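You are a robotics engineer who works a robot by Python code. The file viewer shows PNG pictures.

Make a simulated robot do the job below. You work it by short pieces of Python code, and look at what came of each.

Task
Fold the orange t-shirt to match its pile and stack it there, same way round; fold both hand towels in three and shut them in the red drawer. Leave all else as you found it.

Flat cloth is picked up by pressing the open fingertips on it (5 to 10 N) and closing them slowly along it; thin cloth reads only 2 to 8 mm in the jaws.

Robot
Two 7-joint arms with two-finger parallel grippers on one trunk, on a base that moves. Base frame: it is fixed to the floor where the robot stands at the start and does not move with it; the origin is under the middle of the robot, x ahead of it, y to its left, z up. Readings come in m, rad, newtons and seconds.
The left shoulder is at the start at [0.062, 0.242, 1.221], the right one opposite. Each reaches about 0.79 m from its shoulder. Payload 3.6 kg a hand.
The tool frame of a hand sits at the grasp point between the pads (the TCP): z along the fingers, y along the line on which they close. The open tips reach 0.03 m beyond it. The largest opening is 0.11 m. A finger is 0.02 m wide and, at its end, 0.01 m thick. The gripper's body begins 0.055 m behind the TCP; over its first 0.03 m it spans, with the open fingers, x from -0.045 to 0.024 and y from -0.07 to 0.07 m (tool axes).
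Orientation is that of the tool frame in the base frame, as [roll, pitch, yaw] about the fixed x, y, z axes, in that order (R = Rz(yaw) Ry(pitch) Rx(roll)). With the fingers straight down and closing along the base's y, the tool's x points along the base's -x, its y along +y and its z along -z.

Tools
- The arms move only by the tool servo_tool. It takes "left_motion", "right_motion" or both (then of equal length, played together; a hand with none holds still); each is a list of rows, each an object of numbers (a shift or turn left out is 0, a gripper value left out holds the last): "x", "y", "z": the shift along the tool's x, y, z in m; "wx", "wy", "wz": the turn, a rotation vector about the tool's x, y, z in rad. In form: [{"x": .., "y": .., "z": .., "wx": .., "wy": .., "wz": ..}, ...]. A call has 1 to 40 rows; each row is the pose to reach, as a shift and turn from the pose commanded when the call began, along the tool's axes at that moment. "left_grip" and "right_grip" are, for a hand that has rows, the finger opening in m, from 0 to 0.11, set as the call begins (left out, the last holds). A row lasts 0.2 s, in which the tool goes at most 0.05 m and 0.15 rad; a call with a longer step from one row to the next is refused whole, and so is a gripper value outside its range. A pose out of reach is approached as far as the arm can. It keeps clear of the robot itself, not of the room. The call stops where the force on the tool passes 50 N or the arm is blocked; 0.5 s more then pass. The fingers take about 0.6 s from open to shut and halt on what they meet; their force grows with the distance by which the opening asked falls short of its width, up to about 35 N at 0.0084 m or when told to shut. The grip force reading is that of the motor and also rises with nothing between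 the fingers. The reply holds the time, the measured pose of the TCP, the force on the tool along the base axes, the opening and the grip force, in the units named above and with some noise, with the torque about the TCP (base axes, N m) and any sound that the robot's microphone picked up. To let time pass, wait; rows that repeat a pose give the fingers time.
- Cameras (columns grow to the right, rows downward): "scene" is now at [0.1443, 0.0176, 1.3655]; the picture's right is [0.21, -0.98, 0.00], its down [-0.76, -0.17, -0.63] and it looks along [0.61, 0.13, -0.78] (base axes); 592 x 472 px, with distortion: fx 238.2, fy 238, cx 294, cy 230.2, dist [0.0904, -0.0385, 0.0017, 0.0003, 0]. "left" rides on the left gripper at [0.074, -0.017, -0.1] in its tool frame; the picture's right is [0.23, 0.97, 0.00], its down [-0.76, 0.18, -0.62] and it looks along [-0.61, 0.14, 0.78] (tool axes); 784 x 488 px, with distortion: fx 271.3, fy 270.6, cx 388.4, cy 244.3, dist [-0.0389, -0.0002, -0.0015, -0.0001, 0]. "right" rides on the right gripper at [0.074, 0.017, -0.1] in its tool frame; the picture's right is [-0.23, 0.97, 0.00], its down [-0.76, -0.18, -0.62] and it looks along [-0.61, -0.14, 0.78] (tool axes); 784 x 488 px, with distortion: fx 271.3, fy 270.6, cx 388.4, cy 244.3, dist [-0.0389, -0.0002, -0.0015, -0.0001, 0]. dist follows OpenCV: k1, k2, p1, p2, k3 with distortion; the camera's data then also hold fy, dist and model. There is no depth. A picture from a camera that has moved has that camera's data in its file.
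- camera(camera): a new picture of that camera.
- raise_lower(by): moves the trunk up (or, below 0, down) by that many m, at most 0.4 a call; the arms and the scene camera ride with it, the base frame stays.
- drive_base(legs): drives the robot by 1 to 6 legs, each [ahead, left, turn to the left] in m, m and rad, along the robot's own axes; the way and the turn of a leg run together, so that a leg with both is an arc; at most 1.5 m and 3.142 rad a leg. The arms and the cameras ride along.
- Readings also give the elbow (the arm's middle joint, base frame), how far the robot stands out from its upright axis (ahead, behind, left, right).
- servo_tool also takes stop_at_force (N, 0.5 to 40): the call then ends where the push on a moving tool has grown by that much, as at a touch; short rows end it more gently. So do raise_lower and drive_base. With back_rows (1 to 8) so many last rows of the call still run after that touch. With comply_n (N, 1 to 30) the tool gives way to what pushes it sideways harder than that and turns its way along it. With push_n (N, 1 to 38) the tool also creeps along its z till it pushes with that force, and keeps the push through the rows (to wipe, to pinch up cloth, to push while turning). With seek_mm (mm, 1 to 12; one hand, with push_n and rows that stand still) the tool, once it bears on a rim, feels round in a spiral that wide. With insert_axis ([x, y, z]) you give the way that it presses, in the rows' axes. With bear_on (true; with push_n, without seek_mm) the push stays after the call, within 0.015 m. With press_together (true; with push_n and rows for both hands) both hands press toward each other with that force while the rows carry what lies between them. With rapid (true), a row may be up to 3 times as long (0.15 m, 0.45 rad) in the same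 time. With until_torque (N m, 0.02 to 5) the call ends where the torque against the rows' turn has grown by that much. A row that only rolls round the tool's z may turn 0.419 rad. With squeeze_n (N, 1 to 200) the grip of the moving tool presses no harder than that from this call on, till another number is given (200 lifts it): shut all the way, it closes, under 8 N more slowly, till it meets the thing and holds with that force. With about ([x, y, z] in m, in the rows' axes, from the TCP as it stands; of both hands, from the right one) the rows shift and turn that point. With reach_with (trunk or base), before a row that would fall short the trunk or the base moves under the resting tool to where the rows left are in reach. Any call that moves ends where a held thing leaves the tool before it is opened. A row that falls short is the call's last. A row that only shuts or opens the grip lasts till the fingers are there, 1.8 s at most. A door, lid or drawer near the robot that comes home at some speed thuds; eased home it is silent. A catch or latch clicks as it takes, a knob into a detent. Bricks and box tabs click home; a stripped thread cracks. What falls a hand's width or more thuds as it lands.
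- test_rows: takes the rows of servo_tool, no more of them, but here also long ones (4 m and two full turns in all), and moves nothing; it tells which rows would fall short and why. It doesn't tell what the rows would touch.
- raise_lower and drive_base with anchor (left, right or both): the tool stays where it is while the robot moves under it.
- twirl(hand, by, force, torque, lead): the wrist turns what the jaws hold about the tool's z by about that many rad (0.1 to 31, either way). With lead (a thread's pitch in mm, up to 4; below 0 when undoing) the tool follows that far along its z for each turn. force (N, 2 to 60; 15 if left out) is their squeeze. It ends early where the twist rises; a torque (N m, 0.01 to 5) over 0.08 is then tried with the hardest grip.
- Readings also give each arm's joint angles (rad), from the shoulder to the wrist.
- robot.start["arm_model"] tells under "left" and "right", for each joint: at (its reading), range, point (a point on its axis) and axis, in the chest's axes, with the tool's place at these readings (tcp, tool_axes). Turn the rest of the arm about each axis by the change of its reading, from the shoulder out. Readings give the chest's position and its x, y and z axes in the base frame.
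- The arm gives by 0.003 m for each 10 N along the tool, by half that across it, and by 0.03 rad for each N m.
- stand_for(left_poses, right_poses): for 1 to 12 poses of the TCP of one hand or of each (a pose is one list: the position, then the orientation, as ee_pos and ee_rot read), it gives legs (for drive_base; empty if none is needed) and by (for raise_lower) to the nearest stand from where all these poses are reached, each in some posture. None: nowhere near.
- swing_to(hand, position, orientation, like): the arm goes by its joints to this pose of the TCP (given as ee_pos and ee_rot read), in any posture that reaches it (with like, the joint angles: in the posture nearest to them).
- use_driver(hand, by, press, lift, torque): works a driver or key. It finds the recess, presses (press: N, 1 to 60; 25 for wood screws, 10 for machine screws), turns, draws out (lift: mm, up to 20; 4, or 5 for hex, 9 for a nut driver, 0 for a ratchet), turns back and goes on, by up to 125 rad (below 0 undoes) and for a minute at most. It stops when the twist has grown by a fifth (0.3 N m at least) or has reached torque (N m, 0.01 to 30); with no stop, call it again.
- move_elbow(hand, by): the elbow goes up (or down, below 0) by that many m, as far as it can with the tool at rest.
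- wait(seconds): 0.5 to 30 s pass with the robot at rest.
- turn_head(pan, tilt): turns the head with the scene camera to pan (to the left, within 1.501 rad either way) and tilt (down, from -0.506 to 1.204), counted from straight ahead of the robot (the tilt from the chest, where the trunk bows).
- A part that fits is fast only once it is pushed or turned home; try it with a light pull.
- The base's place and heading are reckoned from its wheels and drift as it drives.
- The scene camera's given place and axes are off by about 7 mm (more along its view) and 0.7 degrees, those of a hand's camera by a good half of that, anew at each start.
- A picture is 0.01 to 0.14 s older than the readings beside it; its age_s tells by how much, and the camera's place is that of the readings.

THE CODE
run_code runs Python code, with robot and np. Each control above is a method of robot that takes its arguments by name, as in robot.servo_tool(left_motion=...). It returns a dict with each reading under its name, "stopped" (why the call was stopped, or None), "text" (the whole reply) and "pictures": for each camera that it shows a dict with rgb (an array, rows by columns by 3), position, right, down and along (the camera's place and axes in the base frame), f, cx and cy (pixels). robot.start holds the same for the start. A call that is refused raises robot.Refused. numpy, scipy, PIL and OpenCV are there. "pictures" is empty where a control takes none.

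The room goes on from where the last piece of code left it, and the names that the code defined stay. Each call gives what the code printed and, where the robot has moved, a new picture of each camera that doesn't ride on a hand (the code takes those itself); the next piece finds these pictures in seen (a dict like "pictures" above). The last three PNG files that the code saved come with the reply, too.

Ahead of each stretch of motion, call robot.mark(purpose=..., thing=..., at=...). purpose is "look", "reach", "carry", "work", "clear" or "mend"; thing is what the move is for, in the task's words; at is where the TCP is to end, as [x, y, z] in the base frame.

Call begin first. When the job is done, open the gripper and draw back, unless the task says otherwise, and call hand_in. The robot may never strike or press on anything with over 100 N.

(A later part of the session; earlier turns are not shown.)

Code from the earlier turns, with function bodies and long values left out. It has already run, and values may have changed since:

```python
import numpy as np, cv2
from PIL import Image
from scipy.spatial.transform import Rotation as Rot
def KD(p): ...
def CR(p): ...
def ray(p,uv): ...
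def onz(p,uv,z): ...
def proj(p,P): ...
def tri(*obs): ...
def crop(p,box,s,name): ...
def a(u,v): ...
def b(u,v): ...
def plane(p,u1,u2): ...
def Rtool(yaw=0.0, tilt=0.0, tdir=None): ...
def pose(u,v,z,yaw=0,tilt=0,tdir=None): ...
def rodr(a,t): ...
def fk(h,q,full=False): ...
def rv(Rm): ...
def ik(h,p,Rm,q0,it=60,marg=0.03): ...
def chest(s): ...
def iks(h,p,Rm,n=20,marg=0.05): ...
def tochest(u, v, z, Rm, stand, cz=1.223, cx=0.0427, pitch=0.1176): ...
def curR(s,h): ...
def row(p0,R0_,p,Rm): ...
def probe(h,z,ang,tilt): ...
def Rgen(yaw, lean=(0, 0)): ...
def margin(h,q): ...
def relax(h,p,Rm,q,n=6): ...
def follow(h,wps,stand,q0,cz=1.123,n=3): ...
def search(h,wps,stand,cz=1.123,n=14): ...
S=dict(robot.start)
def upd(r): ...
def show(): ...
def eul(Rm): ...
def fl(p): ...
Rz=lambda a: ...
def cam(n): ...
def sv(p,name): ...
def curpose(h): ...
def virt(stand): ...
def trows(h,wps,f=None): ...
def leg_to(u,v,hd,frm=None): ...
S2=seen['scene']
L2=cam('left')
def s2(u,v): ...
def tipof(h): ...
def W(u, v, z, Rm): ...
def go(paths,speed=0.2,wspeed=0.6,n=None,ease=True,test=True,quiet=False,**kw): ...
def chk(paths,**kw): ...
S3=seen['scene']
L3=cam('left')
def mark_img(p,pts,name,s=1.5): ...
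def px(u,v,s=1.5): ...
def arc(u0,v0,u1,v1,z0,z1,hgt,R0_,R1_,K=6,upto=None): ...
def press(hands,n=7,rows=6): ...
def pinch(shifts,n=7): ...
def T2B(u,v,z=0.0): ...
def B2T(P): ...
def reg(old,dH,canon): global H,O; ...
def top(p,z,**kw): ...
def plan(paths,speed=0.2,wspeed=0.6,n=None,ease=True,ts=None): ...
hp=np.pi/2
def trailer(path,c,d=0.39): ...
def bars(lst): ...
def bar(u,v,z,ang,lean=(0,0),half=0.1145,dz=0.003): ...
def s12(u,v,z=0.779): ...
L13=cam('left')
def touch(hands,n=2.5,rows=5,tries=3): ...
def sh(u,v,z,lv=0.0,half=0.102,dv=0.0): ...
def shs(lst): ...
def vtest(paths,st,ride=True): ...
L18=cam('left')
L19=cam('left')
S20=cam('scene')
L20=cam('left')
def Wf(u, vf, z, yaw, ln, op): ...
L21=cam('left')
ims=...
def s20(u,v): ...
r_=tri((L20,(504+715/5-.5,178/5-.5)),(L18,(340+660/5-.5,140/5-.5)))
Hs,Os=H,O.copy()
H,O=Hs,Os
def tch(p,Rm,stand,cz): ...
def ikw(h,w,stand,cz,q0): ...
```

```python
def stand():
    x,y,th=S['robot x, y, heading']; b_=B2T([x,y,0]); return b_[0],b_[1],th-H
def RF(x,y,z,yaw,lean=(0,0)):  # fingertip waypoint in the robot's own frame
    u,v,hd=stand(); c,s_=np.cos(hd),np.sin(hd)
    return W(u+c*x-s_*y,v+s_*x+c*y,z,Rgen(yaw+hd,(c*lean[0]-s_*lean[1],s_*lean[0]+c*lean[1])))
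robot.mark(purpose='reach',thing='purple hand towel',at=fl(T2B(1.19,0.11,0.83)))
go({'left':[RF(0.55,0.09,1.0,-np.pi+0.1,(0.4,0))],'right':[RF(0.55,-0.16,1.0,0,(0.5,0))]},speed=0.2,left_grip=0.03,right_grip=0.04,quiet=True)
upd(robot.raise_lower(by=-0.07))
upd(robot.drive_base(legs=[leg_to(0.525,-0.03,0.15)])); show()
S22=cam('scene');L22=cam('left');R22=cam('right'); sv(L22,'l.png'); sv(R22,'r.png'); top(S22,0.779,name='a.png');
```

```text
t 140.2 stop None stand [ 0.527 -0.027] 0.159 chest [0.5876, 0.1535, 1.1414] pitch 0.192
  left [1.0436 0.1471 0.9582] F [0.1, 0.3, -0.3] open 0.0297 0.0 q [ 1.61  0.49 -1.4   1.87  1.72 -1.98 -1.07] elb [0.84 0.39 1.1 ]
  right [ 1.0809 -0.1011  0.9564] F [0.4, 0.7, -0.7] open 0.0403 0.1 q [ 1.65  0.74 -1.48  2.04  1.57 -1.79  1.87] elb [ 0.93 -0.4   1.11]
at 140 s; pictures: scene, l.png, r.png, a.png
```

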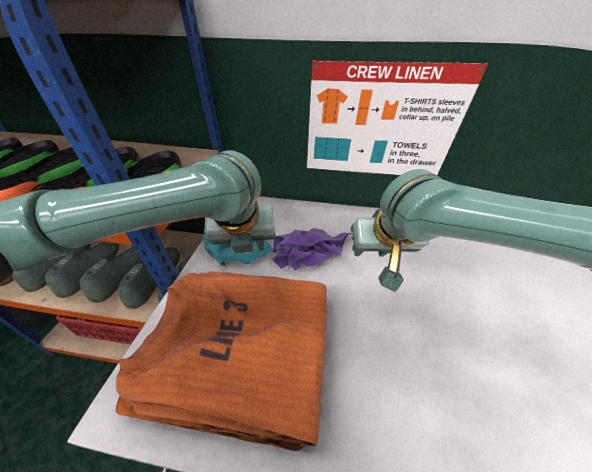

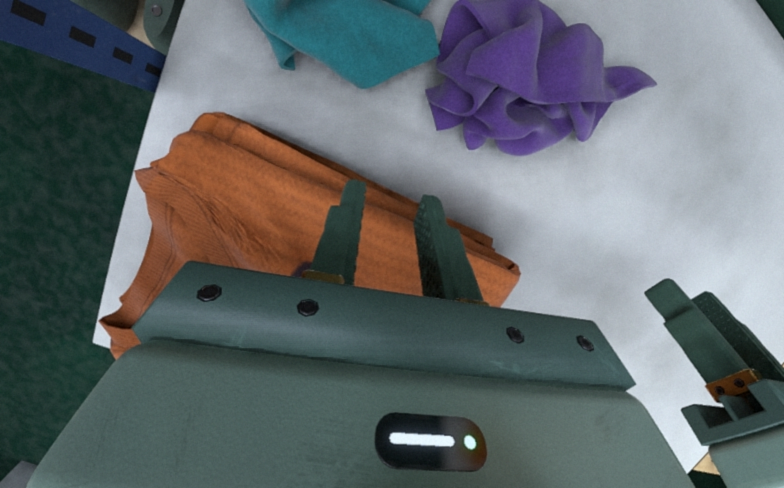

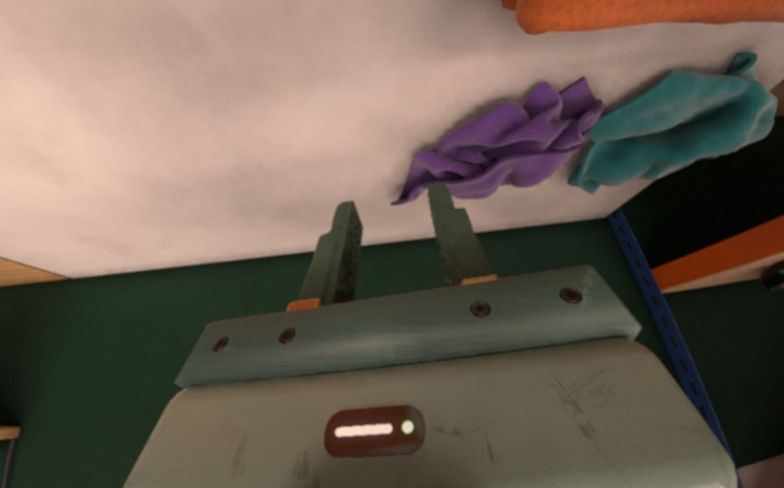

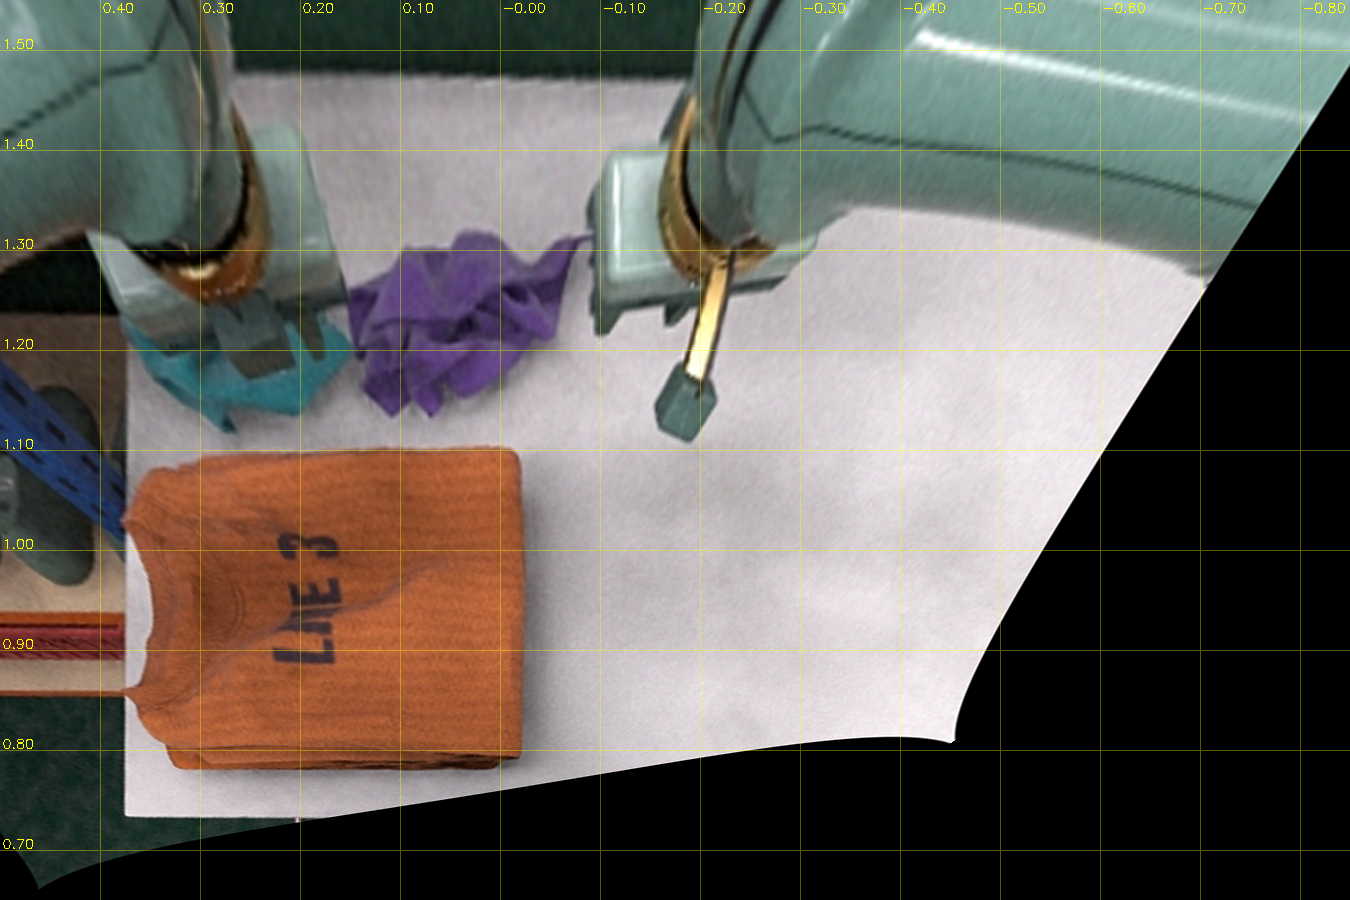

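```python
crop(L22,(410,0,670,170),5,'a.png'); crop(R22,(380,60,640,220),5,'b.png'); crop(S22,(260,215,370,280),12,'c.png')
```

```text
at 140 s; pictures: a.png, b.png, c.png
```

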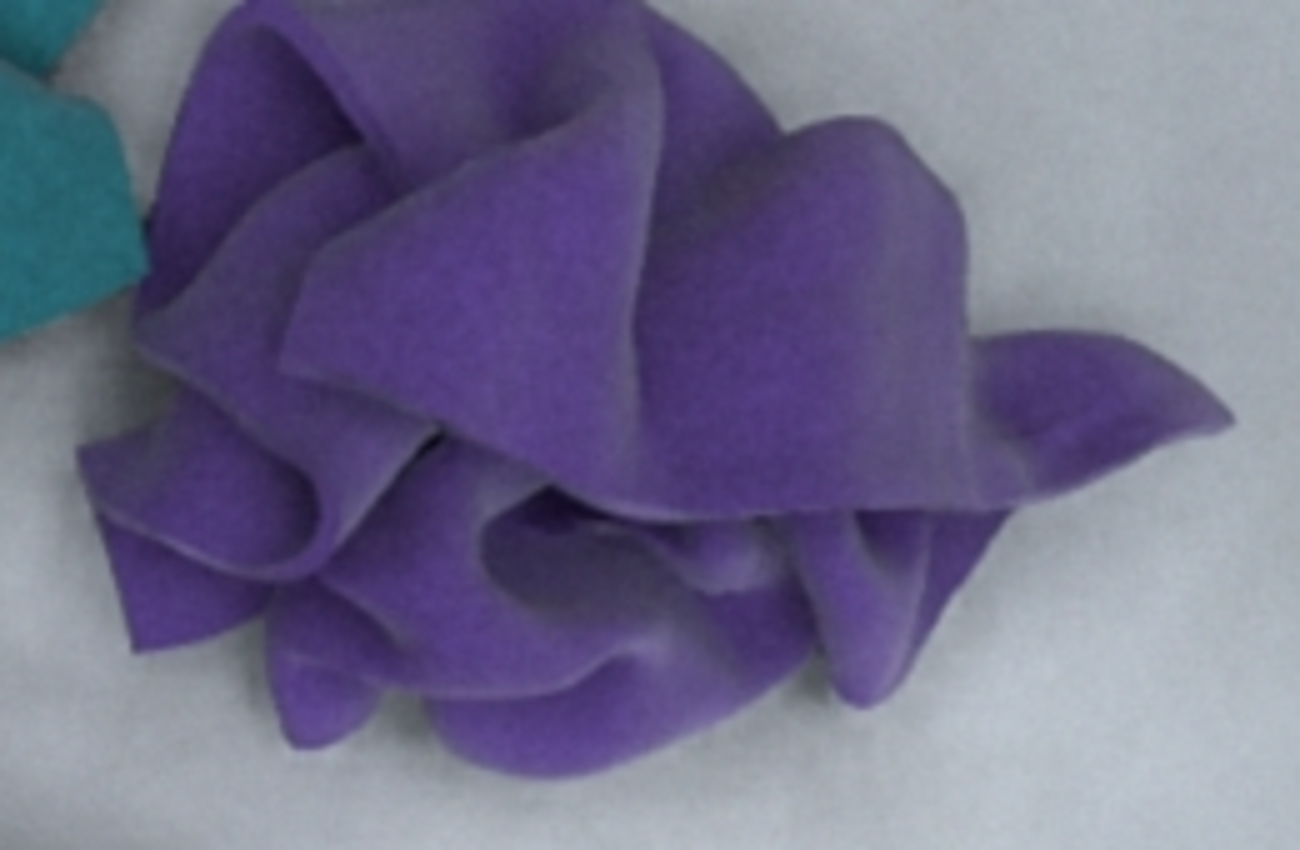

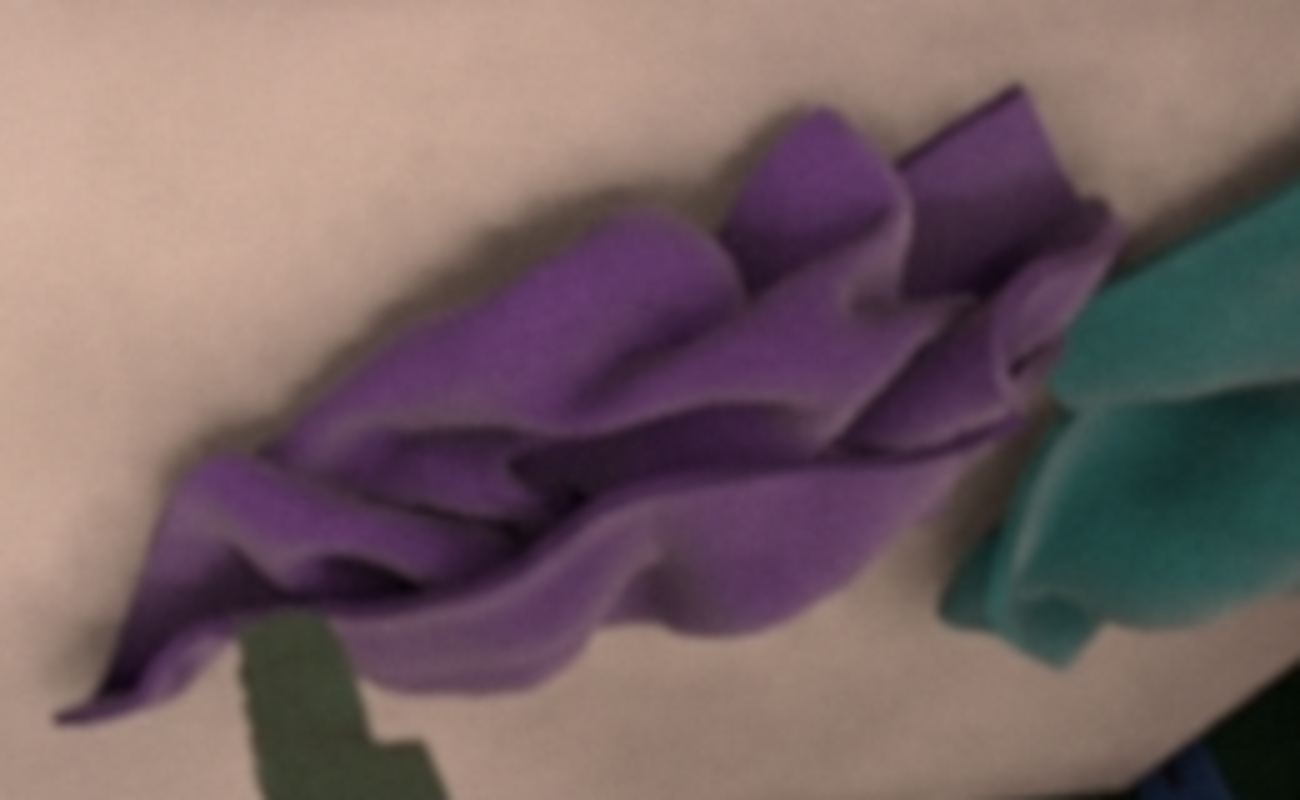

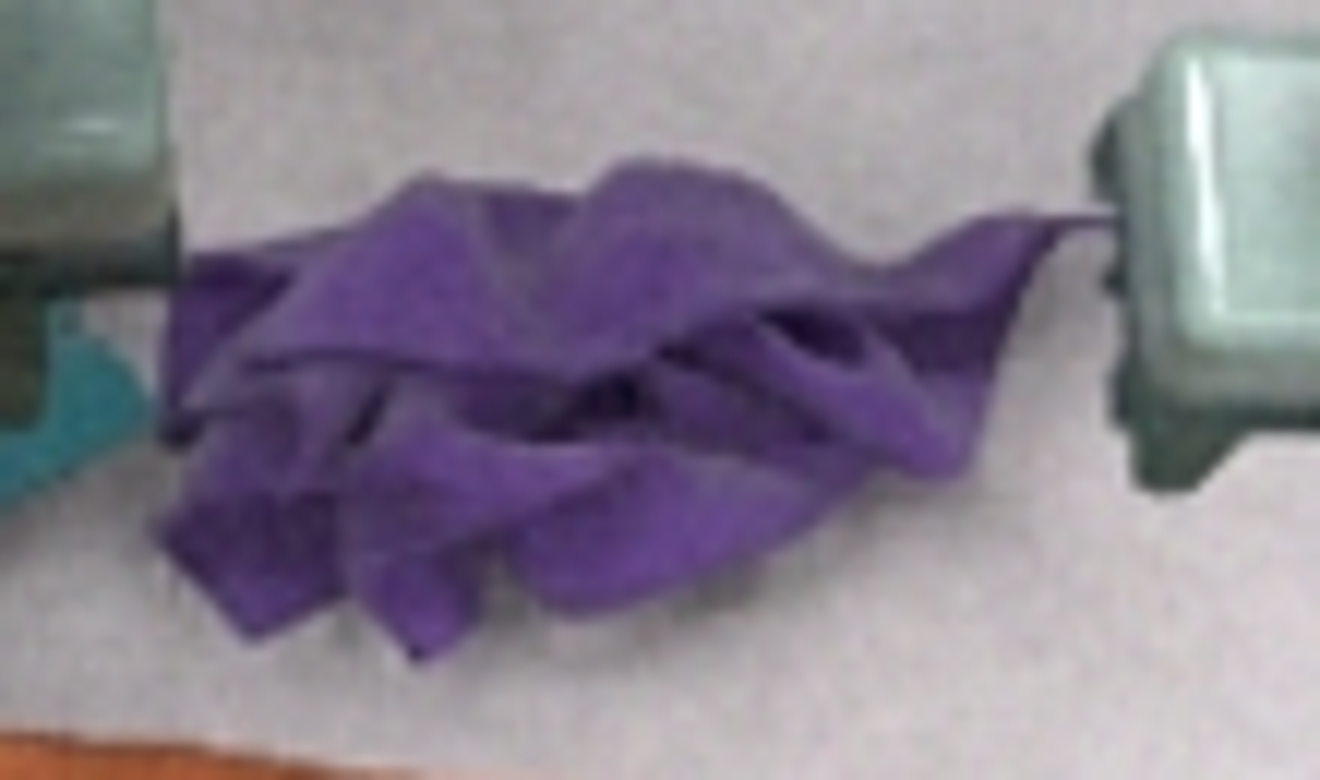

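```python
l=lambda u,v:(410+u/5-.5,v/5-.5); r=lambda u,v:(380+u/5-.5,60+v/5-.5); s=lambda u,v:(260+u/12-.5,215+v/12-.5)
def T(n,*o):
    X,e=tri(*o); print(n,B2T(X).round(4),e); return B2T(X)
T('P1',(L22,l(1237,420)),(R22,r(55,720)))
T('P3',(L22,l(280,372)),(R22,r(1022,420)))
T('P3',(L22,l(280,372)),(S22,s(240,372)))
T('P2',(L22,l(135,653)),(R22,r(1020,87)))
T('P2',(L22,l(135,653)),(S22,s(258,642)))
T('farfold',(L22,l(640,10)),(S22,s(425,175)))
T('P1hump',(L22,l(1110,335)),(R22,r(175,695)))
for z in (0.79,0.80,0.81,0.82): print(z,B2T(onz(L22,[l(325,242),l(440,425),l(1030,500)],z)).round(3).tolist())
top(L22,0.81,ur=(1.1,1.36),vr=(-0.12,0.2),s=3000,grid=0.02,name='a.png');
```

```text
P1 [ 1.2995 -0.0898  0.7964] [0.0072, 0.0072]
P3 [1.1844 0.1164 0.8234] [0.008, 0.008]
P3 [1.1783 0.1195 0.8206] [0.0007, 0.0007]
P2 [1.1411 0.1085 0.7795] [0.0073, 0.0073]
P2 [1.1368 0.1094 0.7735] [0.0016, 0.0016]
farfold [1.2665 0.0888 0.811 ] [0.0, 0.0]
P1hump [ 1.3    -0.0539  0.7917] [0.0082, 0.0082]
0.79 [[1.215, 0.117, 0.79], [1.199, 0.079, 0.79], [1.256, -0.05, 0.79]]
0.8 [[1.21, 0.119, 0.8], [1.195, 0.082, 0.8], [1.249, -0.043, 0.8]]
0.81 [[1.205, 0.121, 0.81], [1.19, 0.086, 0.81], [1.243, -0.035, 0.81]]
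0.82 [[1.2, 0.123, 0.82], [1.185, 0.089, 0.82], [1.236, -0.027, 0.82]]
at 140 s; pictures: a.png
```

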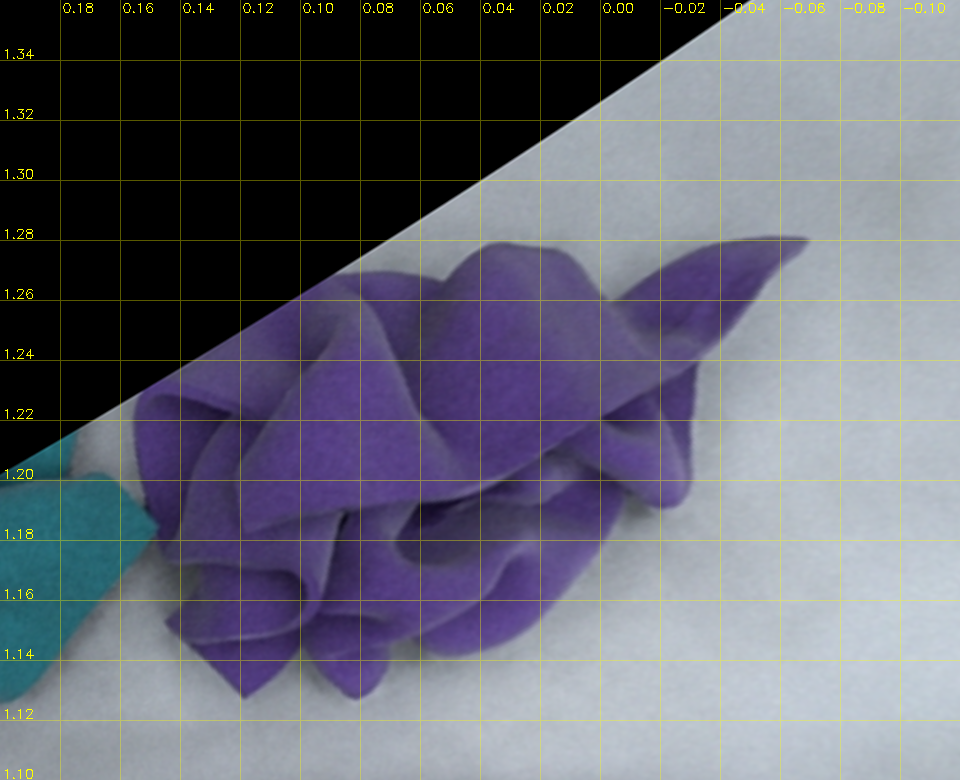

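```python
RL=Rgen(-np.pi,(0.35,0))
for yw,ln_ in ((-0.8,0.6),(-0.6,0.6),(-0.45,0.55)):
    chk({'right':[W(1.27,-0.075,0.85,Rtool(yw,ln_)),W(1.292,-0.075,0.774,Rtool(yw,ln_))],'left':[W(1.18,0.107,0.87,RL),W(1.197,0.107,0.80,RL)]})
```

```text
14 right hand would fall short: row 11, 12, 13, 14 (row 11: the arm is stretched; short by 0.012 m and 0.0 rad; the last pose is in reach with the trunk moved by -0.15 m; with reach_with the robot looks for a place from which the rows are in reach)
11 right hand would fall short: row 10, 11 (row 10: the arm is stretched; short by 0.012 m and 0.0 rad; the last pose is in reach with the trunk moved by -0.1 m; with reach_with the robot looks for a place from which the rows are in reach)
9 right hand would fall short: row 9 (row 9: the arm is stretched; short by 0.008 m and 0.0 rad; the last pose is in reach with the trunk moved by -0.1 m; with reach_with the robot looks for a place from which the rows are in reach)
at 140 s; pictures: scene
```

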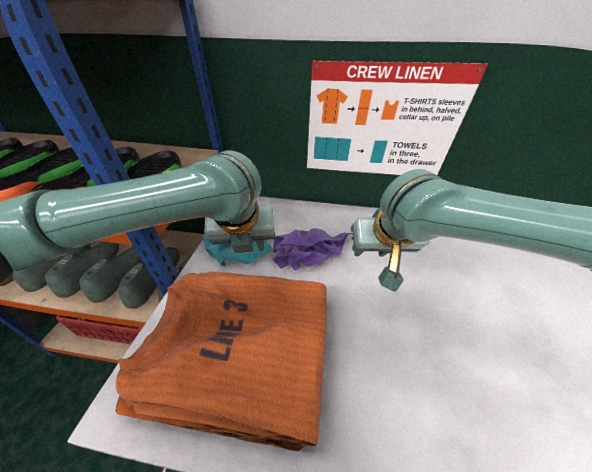

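```python
RR=Rgen(-0.5,(0.55,-0.12))
chk({'right':[W(1.27,-0.075,0.85,RR),W(1.295,-0.075,0.778,RR)],'left':[W(1.18,0.107,0.87,RL),W(1.197,0.107,0.80,RL)]})
go({'right':[W(1.22,-0.085,0.89,RR),W(1.272,-0.075,0.83,RR)],'left':[W(1.14,0.125,0.91,RL),W(1.187,0.107,0.855,RL)]},speed=0.15)
L23=cam('left');R23=cam('right')
def fing(h,u,v,z,Rm,op):
    y=Rz(-H)@Rm[:,1]; return [np.array([u,v,z])+k*(op/2)*y for k in (-1,0,1)]
mark_img(L23,fing('left',1.197,0.107,0.815,RL,0.03),'l.png',2); mark_img(R23,fing('right',1.29,-0.075,0.795,RR,0.04),'r.png',2)
```

```text
9 every row is in reach
t 142.7 stop None stand [ 0.527 -0.027] 0.159 chest [0.5873, 0.1535, 1.1415] pitch 0.192
  left [1.1757 0.1067 0.8833] F [-0.3, 0.3, -0.2] open 0.0297 0.1 q [ 1.48  0.1  -1.3   1.02  1.45 -1.62 -1.92] elb [0.88 0.28 1.06]
  right [ 1.2558 -0.0718  0.8558] F [0.2, 0.4, -0.4] open 0.0403 0.0 q [ 1.5   0.26 -1.48  0.99  1.23 -1.44  1.94] elb [ 0.96 -0.26  1.06]
  >> ["left joints allow a turn about the tool's z of: [1.047, -5.411]", "right joints allow a turn about the tool's z of: [1.047, -4.887]"]
  tips [1.1861 0.1066 0.8551] [ 1.2715 -0.0751  0.8304]
at 143 s; pictures: scene, l.png, r.png
```

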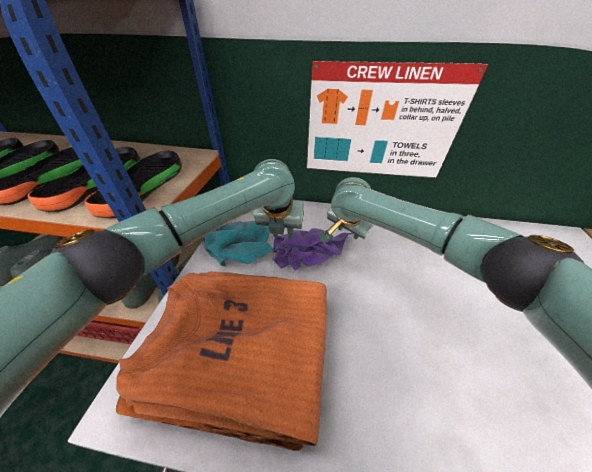

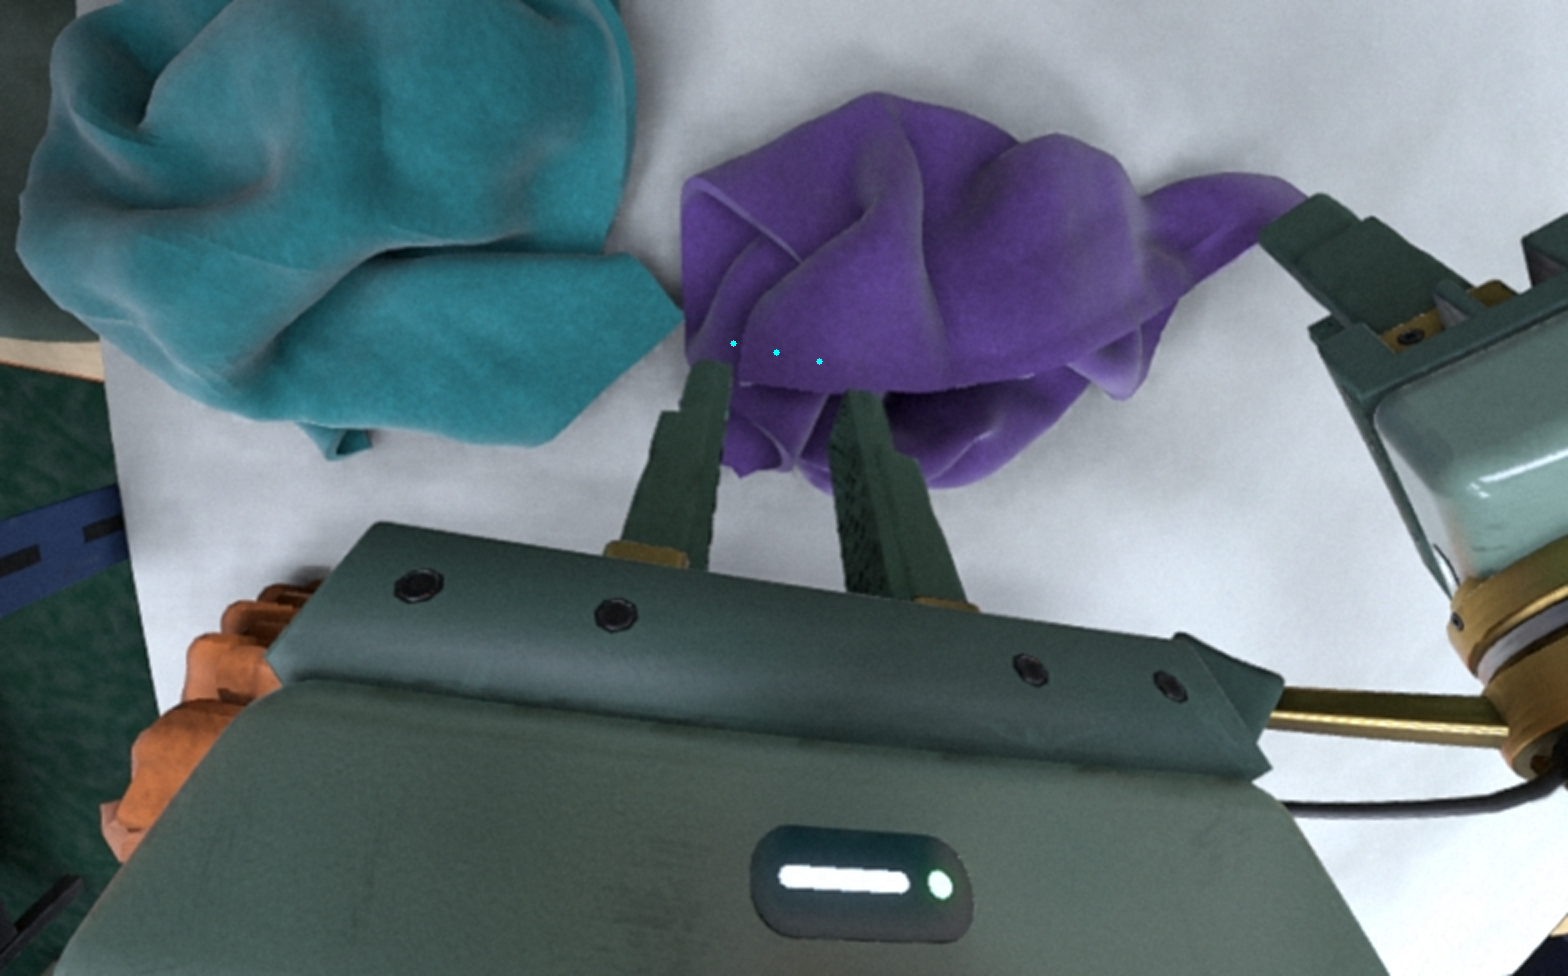

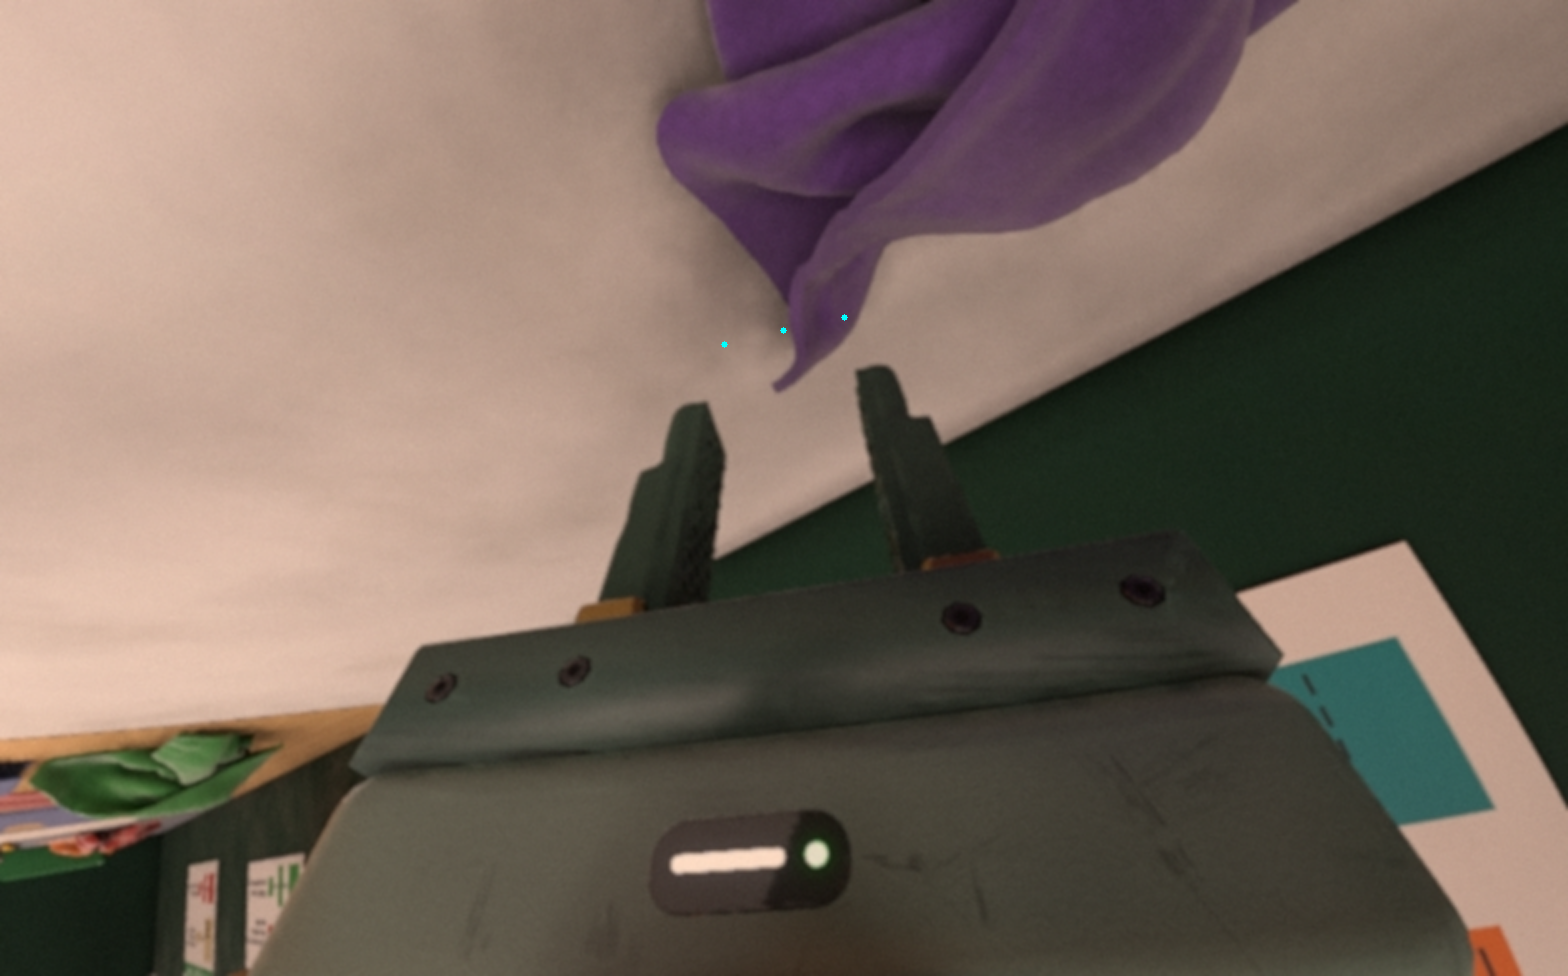

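```python
p2=lambda u,v:(u/2-.5,v/2-.5)
T('P1',(R23,p2(773,390)),(R22,r(55,720)))
T('P3',(L23,p2(739,384)),(L22,l(280,372)))
T('P1hump',(R23,p2(857,315)),(R22,r(175,695)))
for h,p,op in (('left',L23,0.03),('right',R23,0.04)):
    p0,Rm=curpose(h)
    print(h,(proj(p,[p0+Rm@np.array([x,y,0.03]) for x in (0.01,-0.01) for y in (-op/2,op/2)])+.5)*2)
```

```text
P1 [ 1.3037 -0.0928  0.8018] [0.0002, 0.0002]
P3 [1.1832 0.1173 0.8082] [0.0001, 0.0001]
P1hump [ 1.3091 -0.0564  0.7935] [0.0011, 0.0011]
left [[733.7027 360.9841]
 [844.723  384.6265]
 [721.1018 425.1548]
 [823.9227 445.2652]]
right [[696.5564 388.4163]
 [845.6144 356.5175]
 [718.6602 449.0135]
 [856.7428 421.9476]]
at 143 s; pictures: none, as the robot has not moved
```

```python
COR={'left':(-0.7,3.1),'right':(5.5,6.7)}
def fix(p,h):
    if p.get('fixed') or h not in COR: return p
    q=dict(p); du,dv=COR[h]; k=0.147/271.0*0.5
    q['position']=np.array(p['position'])-k*(du*np.array(p['right'])+dv*np.array(p['down'])); q['cx']=p['cx']+du/2; q['cy']=p['cy']+dv/2; q['fixed']=True
    return q
def cam(n): return fix(robot.camera(camera=n)['pictures'][n],n)
T('P1',(fix(R23,'right'),p2(773,390)),(fix(R22,'right'),r(55,720)))
T('P1 LR',(fix(L22,'left'),l(1237,420)),(fix(R22,'right'),r(55,720)))
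T('P3',(fix(L23,'left'),p2(739,384)),(fix(L22,'left'),l(280,372)))
go({'right':[W(1.297,-0.073,0.781,RR)],'left':[W(1.198,0.107,0.801,RL)]},speed=0.07)
L24=cam('left');R24=cam('right'); crop(L24,(200,50,600,330),3,'l.png'); crop(R24,(200,50,600,330),3,'r.png')
```

```text
P1 [ 1.3076 -0.0974  0.7915] [0.0008, 0.0008]
P1 LR [ 1.3072 -0.0954  0.7859] [0.0045, 0.0045]
P3 [1.1852 0.1175 0.8079] [0.0004, 0.0004]
t 144.7 stop None stand [ 0.527 -0.027] 0.159 chest [0.5867, 0.1534, 1.1414] pitch 0.191
  left [1.1888 0.107  0.8284] F [-0.1, 0.1, 0.3] open 0.0297 0.0 q [ 1.42  0.   -1.31  0.79  1.35 -1.45 -2.08] elb [0.87 0.25 1.04]
  right [ 1.281  -0.0691  0.8082] F [-2.9, 0.0, 4.3] open 0.0403 0.0 q [ 1.44  0.07 -1.47  0.56  1.17 -1.2   1.69] elb [ 0.95 -0.2   1.04]
  >> ["left joints allow a turn about the tool's z of: [0.873, -5.236]", "right joints allow a turn about the tool's z of: [1.396, -4.712]"]
  tips [1.199  0.1071 0.8002] [ 1.2966 -0.0725  0.7828]
at 145 s; pictures: scene, l.png, r.png
```

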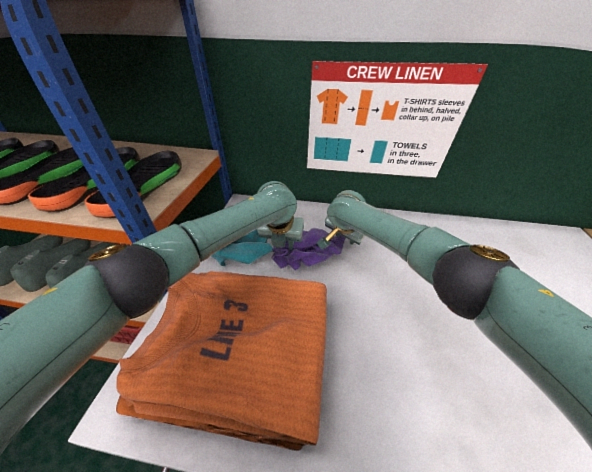

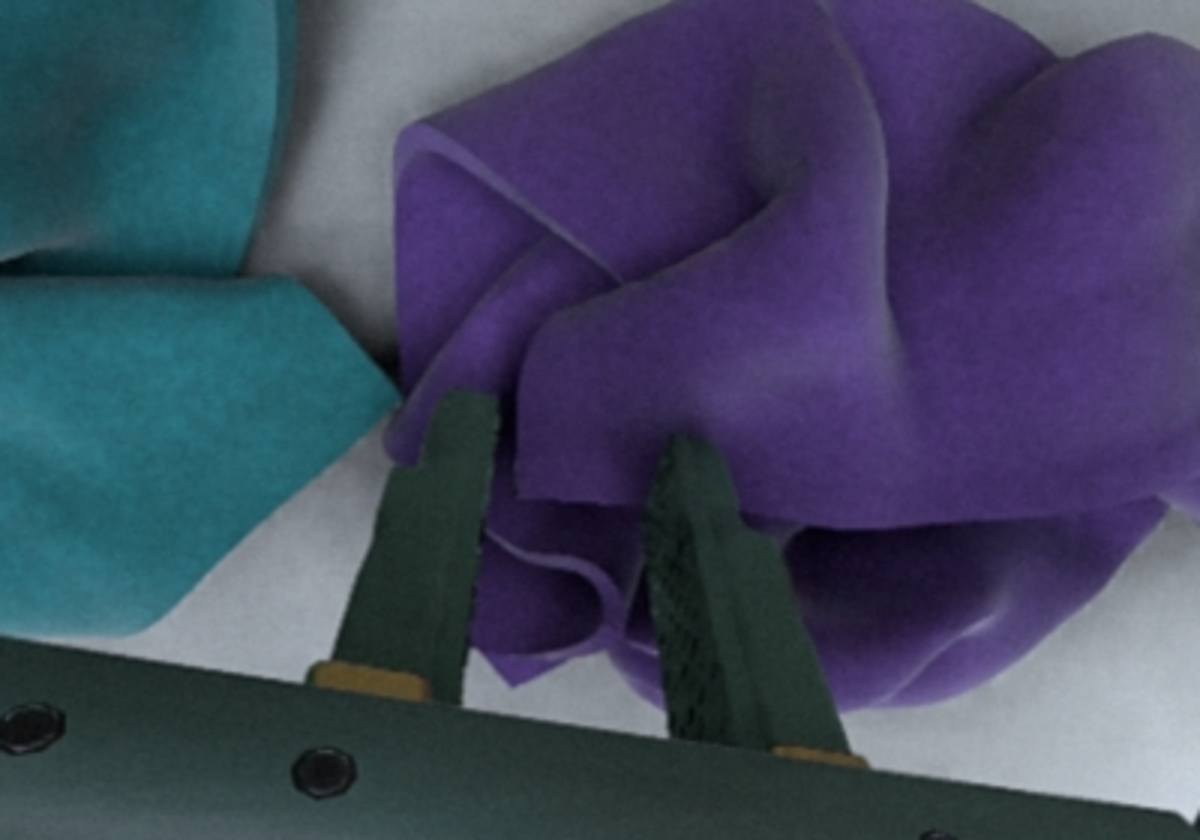

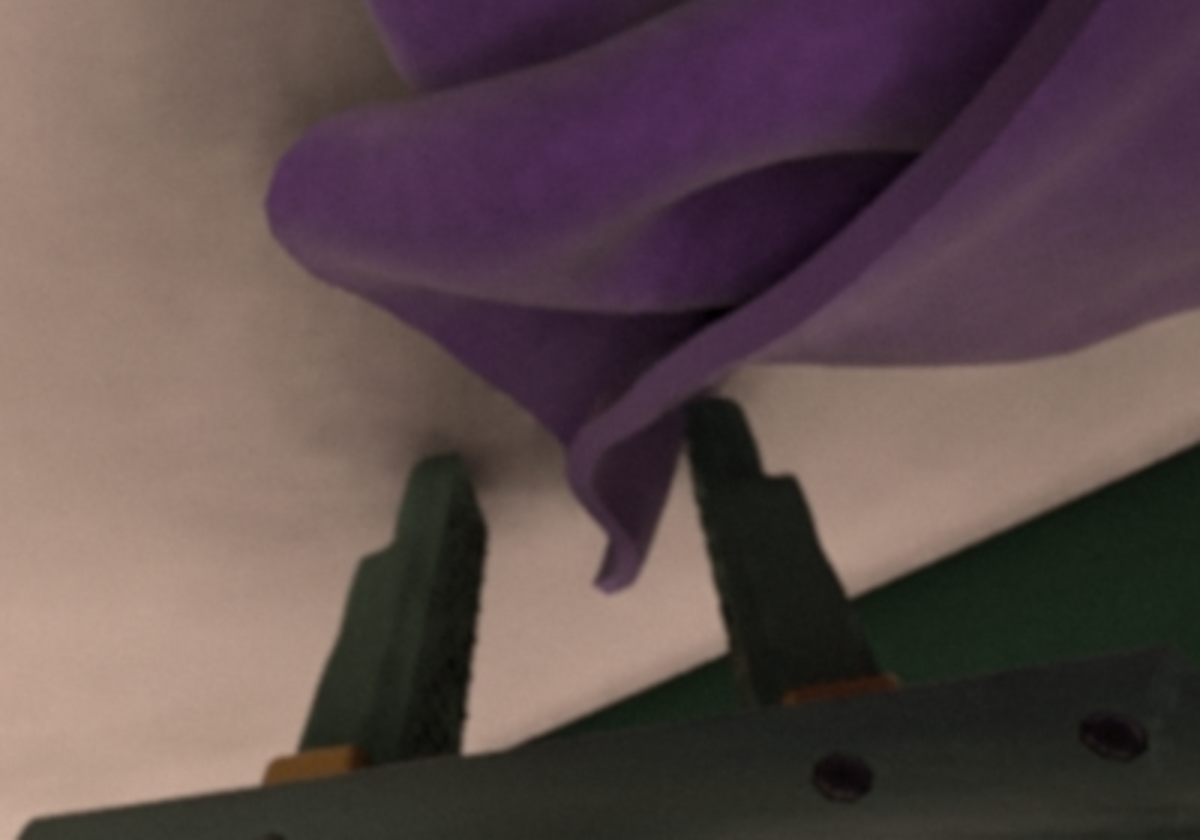

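```python
go({'right':[W(1.2965,-0.0725,0.7835,RR)],'left':[W(1.198,0.108,0.797,RL)]},n=6,ease=False,left_grip=0.0,right_grip=0.0,squeeze_n=30)
robot.mark(purpose='carry',thing='purple hand towel',at=fl(T2B(0.95,-0.57,1.3)))
go({'right':[W(1.28,-0.08,0.85,RR)],'left':[W(1.198,0.108,0.865,RL)]},speed=0.08)
L24=cam('left');R24=cam('right'); sv(L24,'l.png'); sv(R24,'r.png')
```

```text
t 146.4 stop None stand [ 0.527 -0.027] 0.159 chest [0.5866, 0.1535, 1.1414] pitch 0.191
  left [1.1874 0.1079 0.8257] F [0.2, -0.1, 0.2] open 0.0015 35.3 q [ 1.41  0.01 -1.31  0.8   1.35 -1.44 -2.08] elb [0.87 0.25 1.04]
  right [ 1.282  -0.0681  0.8103] F [0.7, 1.0, 8.0] open 0.004 31.6 q [ 1.44  0.08 -1.48  0.58  1.14 -1.2   1.71] elb [ 0.95 -0.2   1.04]
  >> ["left joints allow a turn about the tool's z of: [0.873, -5.236]", "right joints allow a turn about the tool's z of: [1.222, -4.712]"]
  tips [1.1977 0.1079 0.7975] [ 1.298  -0.0715  0.7852]
t 147.8 stop None stand [ 0.527 -0.027] 0.159 chest [0.5874, 0.1535, 1.1416] pitch 0.192
  left [1.1891 0.1086 0.8919] F [-0.1, 0.0, -0.4] open 0.0015 34.8 q [ 1.49  0.05 -1.26  0.92  1.45 -1.62 -1.99] elb [0.88 0.26 1.06]
  right [ 1.2638 -0.0772  0.8723] F [0.2, 0.8, -0.8] open 0.004 31.4 q [ 1.53  0.25 -1.48  0.96  1.27 -1.47  1.9 ] elb [ 0.96 -0.25  1.07]
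  >> ["left joints allow a turn about the tool's z of: [0.873, -5.061]", "right joints allow a turn about the tool's z of: [1.047, -4.887]"]
  tips [1.1993 0.1084 0.8637] [ 1.2791 -0.0808  0.8468]
at 148 s; pictures: scene, l.png, r.png
```

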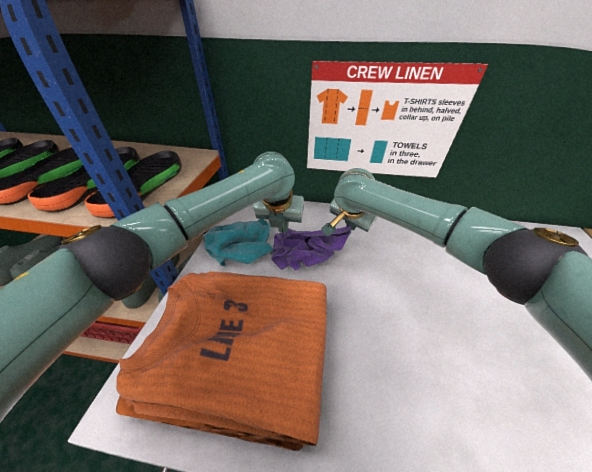

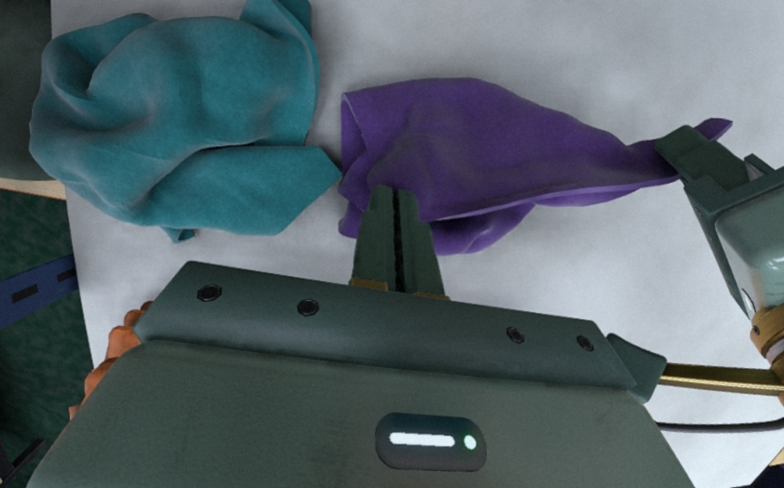

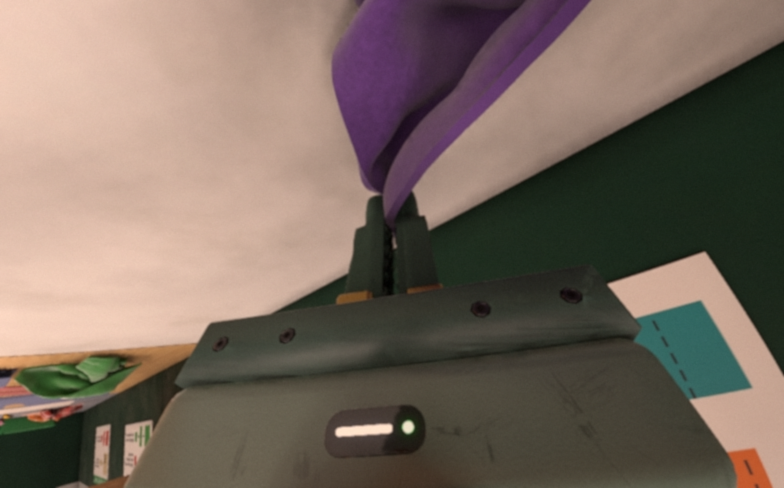

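```python
def tw(u,v,z,ln,half,yl=-hp,yr=-0.9,du=0.0):
    return W(u+du,v+half,z,Rgen(yl,(ln,0))),W(u-du,v-half,z,Rgen(yr,(ln,0)))
def tws(lst):
    b_=[tw(*x) for x in lst]; return {'left':[x[0] for x in b_],'right':[x[1] for x in b_]}
pp=tws([(1.19,-0.02,0.96,0.45,0.105,-2.4,-0.65,-0.015),(1.13,-0.06,1.04,0.45,0.11,-hp,-0.85)])
chk(pp,speed=0.15)
go(pp,speed=0.15)
upd(robot.raise_lower(by=0.28)); show()
S25=cam('scene');L25=cam('left');R25=cam('right'); sv(L25,'l.png'); sv(R25,'r.png')
```

```text
16 every row is in reach
t 151.7 stop None stand [ 0.527 -0.027] 0.159 chest [0.5877, 0.1538, 1.1412] pitch 0.192
  left [1.1165 0.0491 1.0677] F [0.2, -2.2, -0.2] open 0.0015 34.7 q [ 1.79  0.11 -1.28  1.37  1.82 -2.03  0.14] elb [0.88 0.28 1.16]
  right [ 1.1169 -0.1701  1.0668] F [0.0, 2.9, -1.2] open 0.004 31.1 q [ 1.89  0.84 -1.4   1.88  1.96 -1.98  2.66] elb [ 0.91 -0.42  1.17]
  >> ["left joints allow a turn about the tool's z of: [3.142, -2.967]", "right joints allow a turn about the tool's z of: [0.349, -5.934]"]
  tips [1.1295 0.0491 1.0407] [ 1.13   -0.17    1.0398]
t 155.8 stop None stand [ 0.527 -0.027] 0.159 chest [0.5298, 0.1307, 1.4219] pitch 0.019
  left [1.1168 0.0494 1.3461] F [0.0, -2.6, -0.5] open 0.0015 35.1 q [ 1.59 -0.01 -1.19  1.02  1.65 -1.92 -0.17] elb [0.83 0.23 1.43]
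  right [ 1.1179 -0.1701  1.3457] F [0.0, 3.5, -1.2] open 0.004 31.2 q [ 1.77  0.71 -1.53  1.59  1.89 -1.8   2.44] elb [ 0.87 -0.4   1.47]
at 156 s; pictures: scene, l.png, r.png
```

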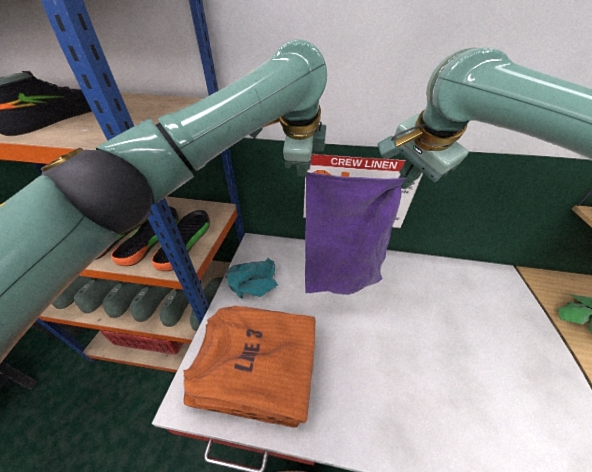

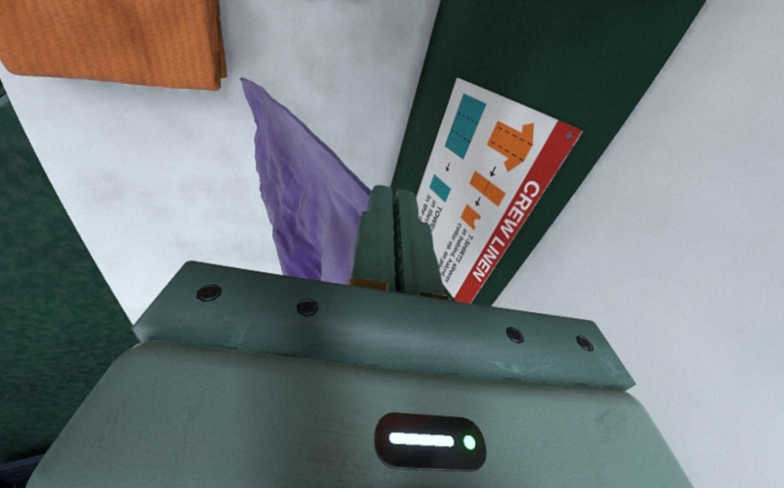

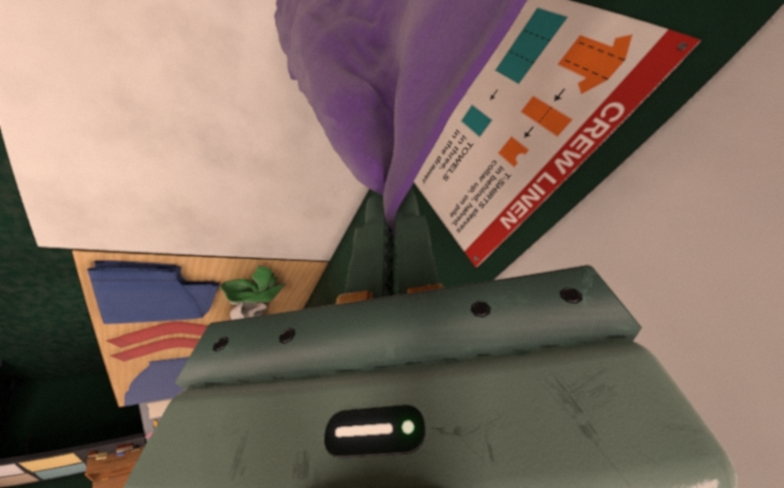

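```python
def front(p,u,vr,zr,s=1500,name='a.png',grid=0.05):
    zs=np.arange(zr[1],zr[0],-1/s); vs=np.arange(vr[1],vr[0],-1/s)
    Z,V=np.meshgrid(zs,vs,indexing='ij')
    P=np.stack([u*np.cos(H)-V*np.sin(H)+O[0],u*np.sin(H)+V*np.cos(H)+O[1],Z],-1).reshape(-1,3)
    uv=proj(p,P).reshape(Z.shape+(2,)).astype(np.float32)
    img=cv2.remap(p['rgb'],uv[...,0],uv[...,1],cv2.INTER_CUBIC); ov=img.copy()
    for z in np.arange(np.ceil(zr[0]/grid)*grid,zr[1],grid):
        r_=int(round((zr[1]-z)*s)); cv2.line(ov,(0,r_),(img.shape[1],r_),(255,255,0),1); cv2.putText(ov,'%.2f'%z,(2,r_-2),0,0.5,(255,255,0),2)
    for v in np.arange(np.ceil(vr[0]/grid)*grid,vr[1],grid):
        c_=int(round((vr[1]-v)*s)); cv2.line(ov,(c_,0),(c_,img.shape[0]),(255,255,0),1); cv2.putText(ov,'%.2f'%v,(c_+2,14),0,0.5,(255,255,0),2)
    Image.fromarray(cv2.addWeighted(ov,0.4,img,0.6,0)).save(name)
front(S25,1.13,(-0.3,0.2),(0.8,1.42)); crop(S25,(280,140,440,310),6,'b.png')
T('bottom left',(L25,(242,78)),(S25,(304.5,292.5)))
```

```text
bottom left [1.0772 0.0278 0.9291] [0.0001, 0.0001]
at 156 s; pictures: a.png, b.png
```

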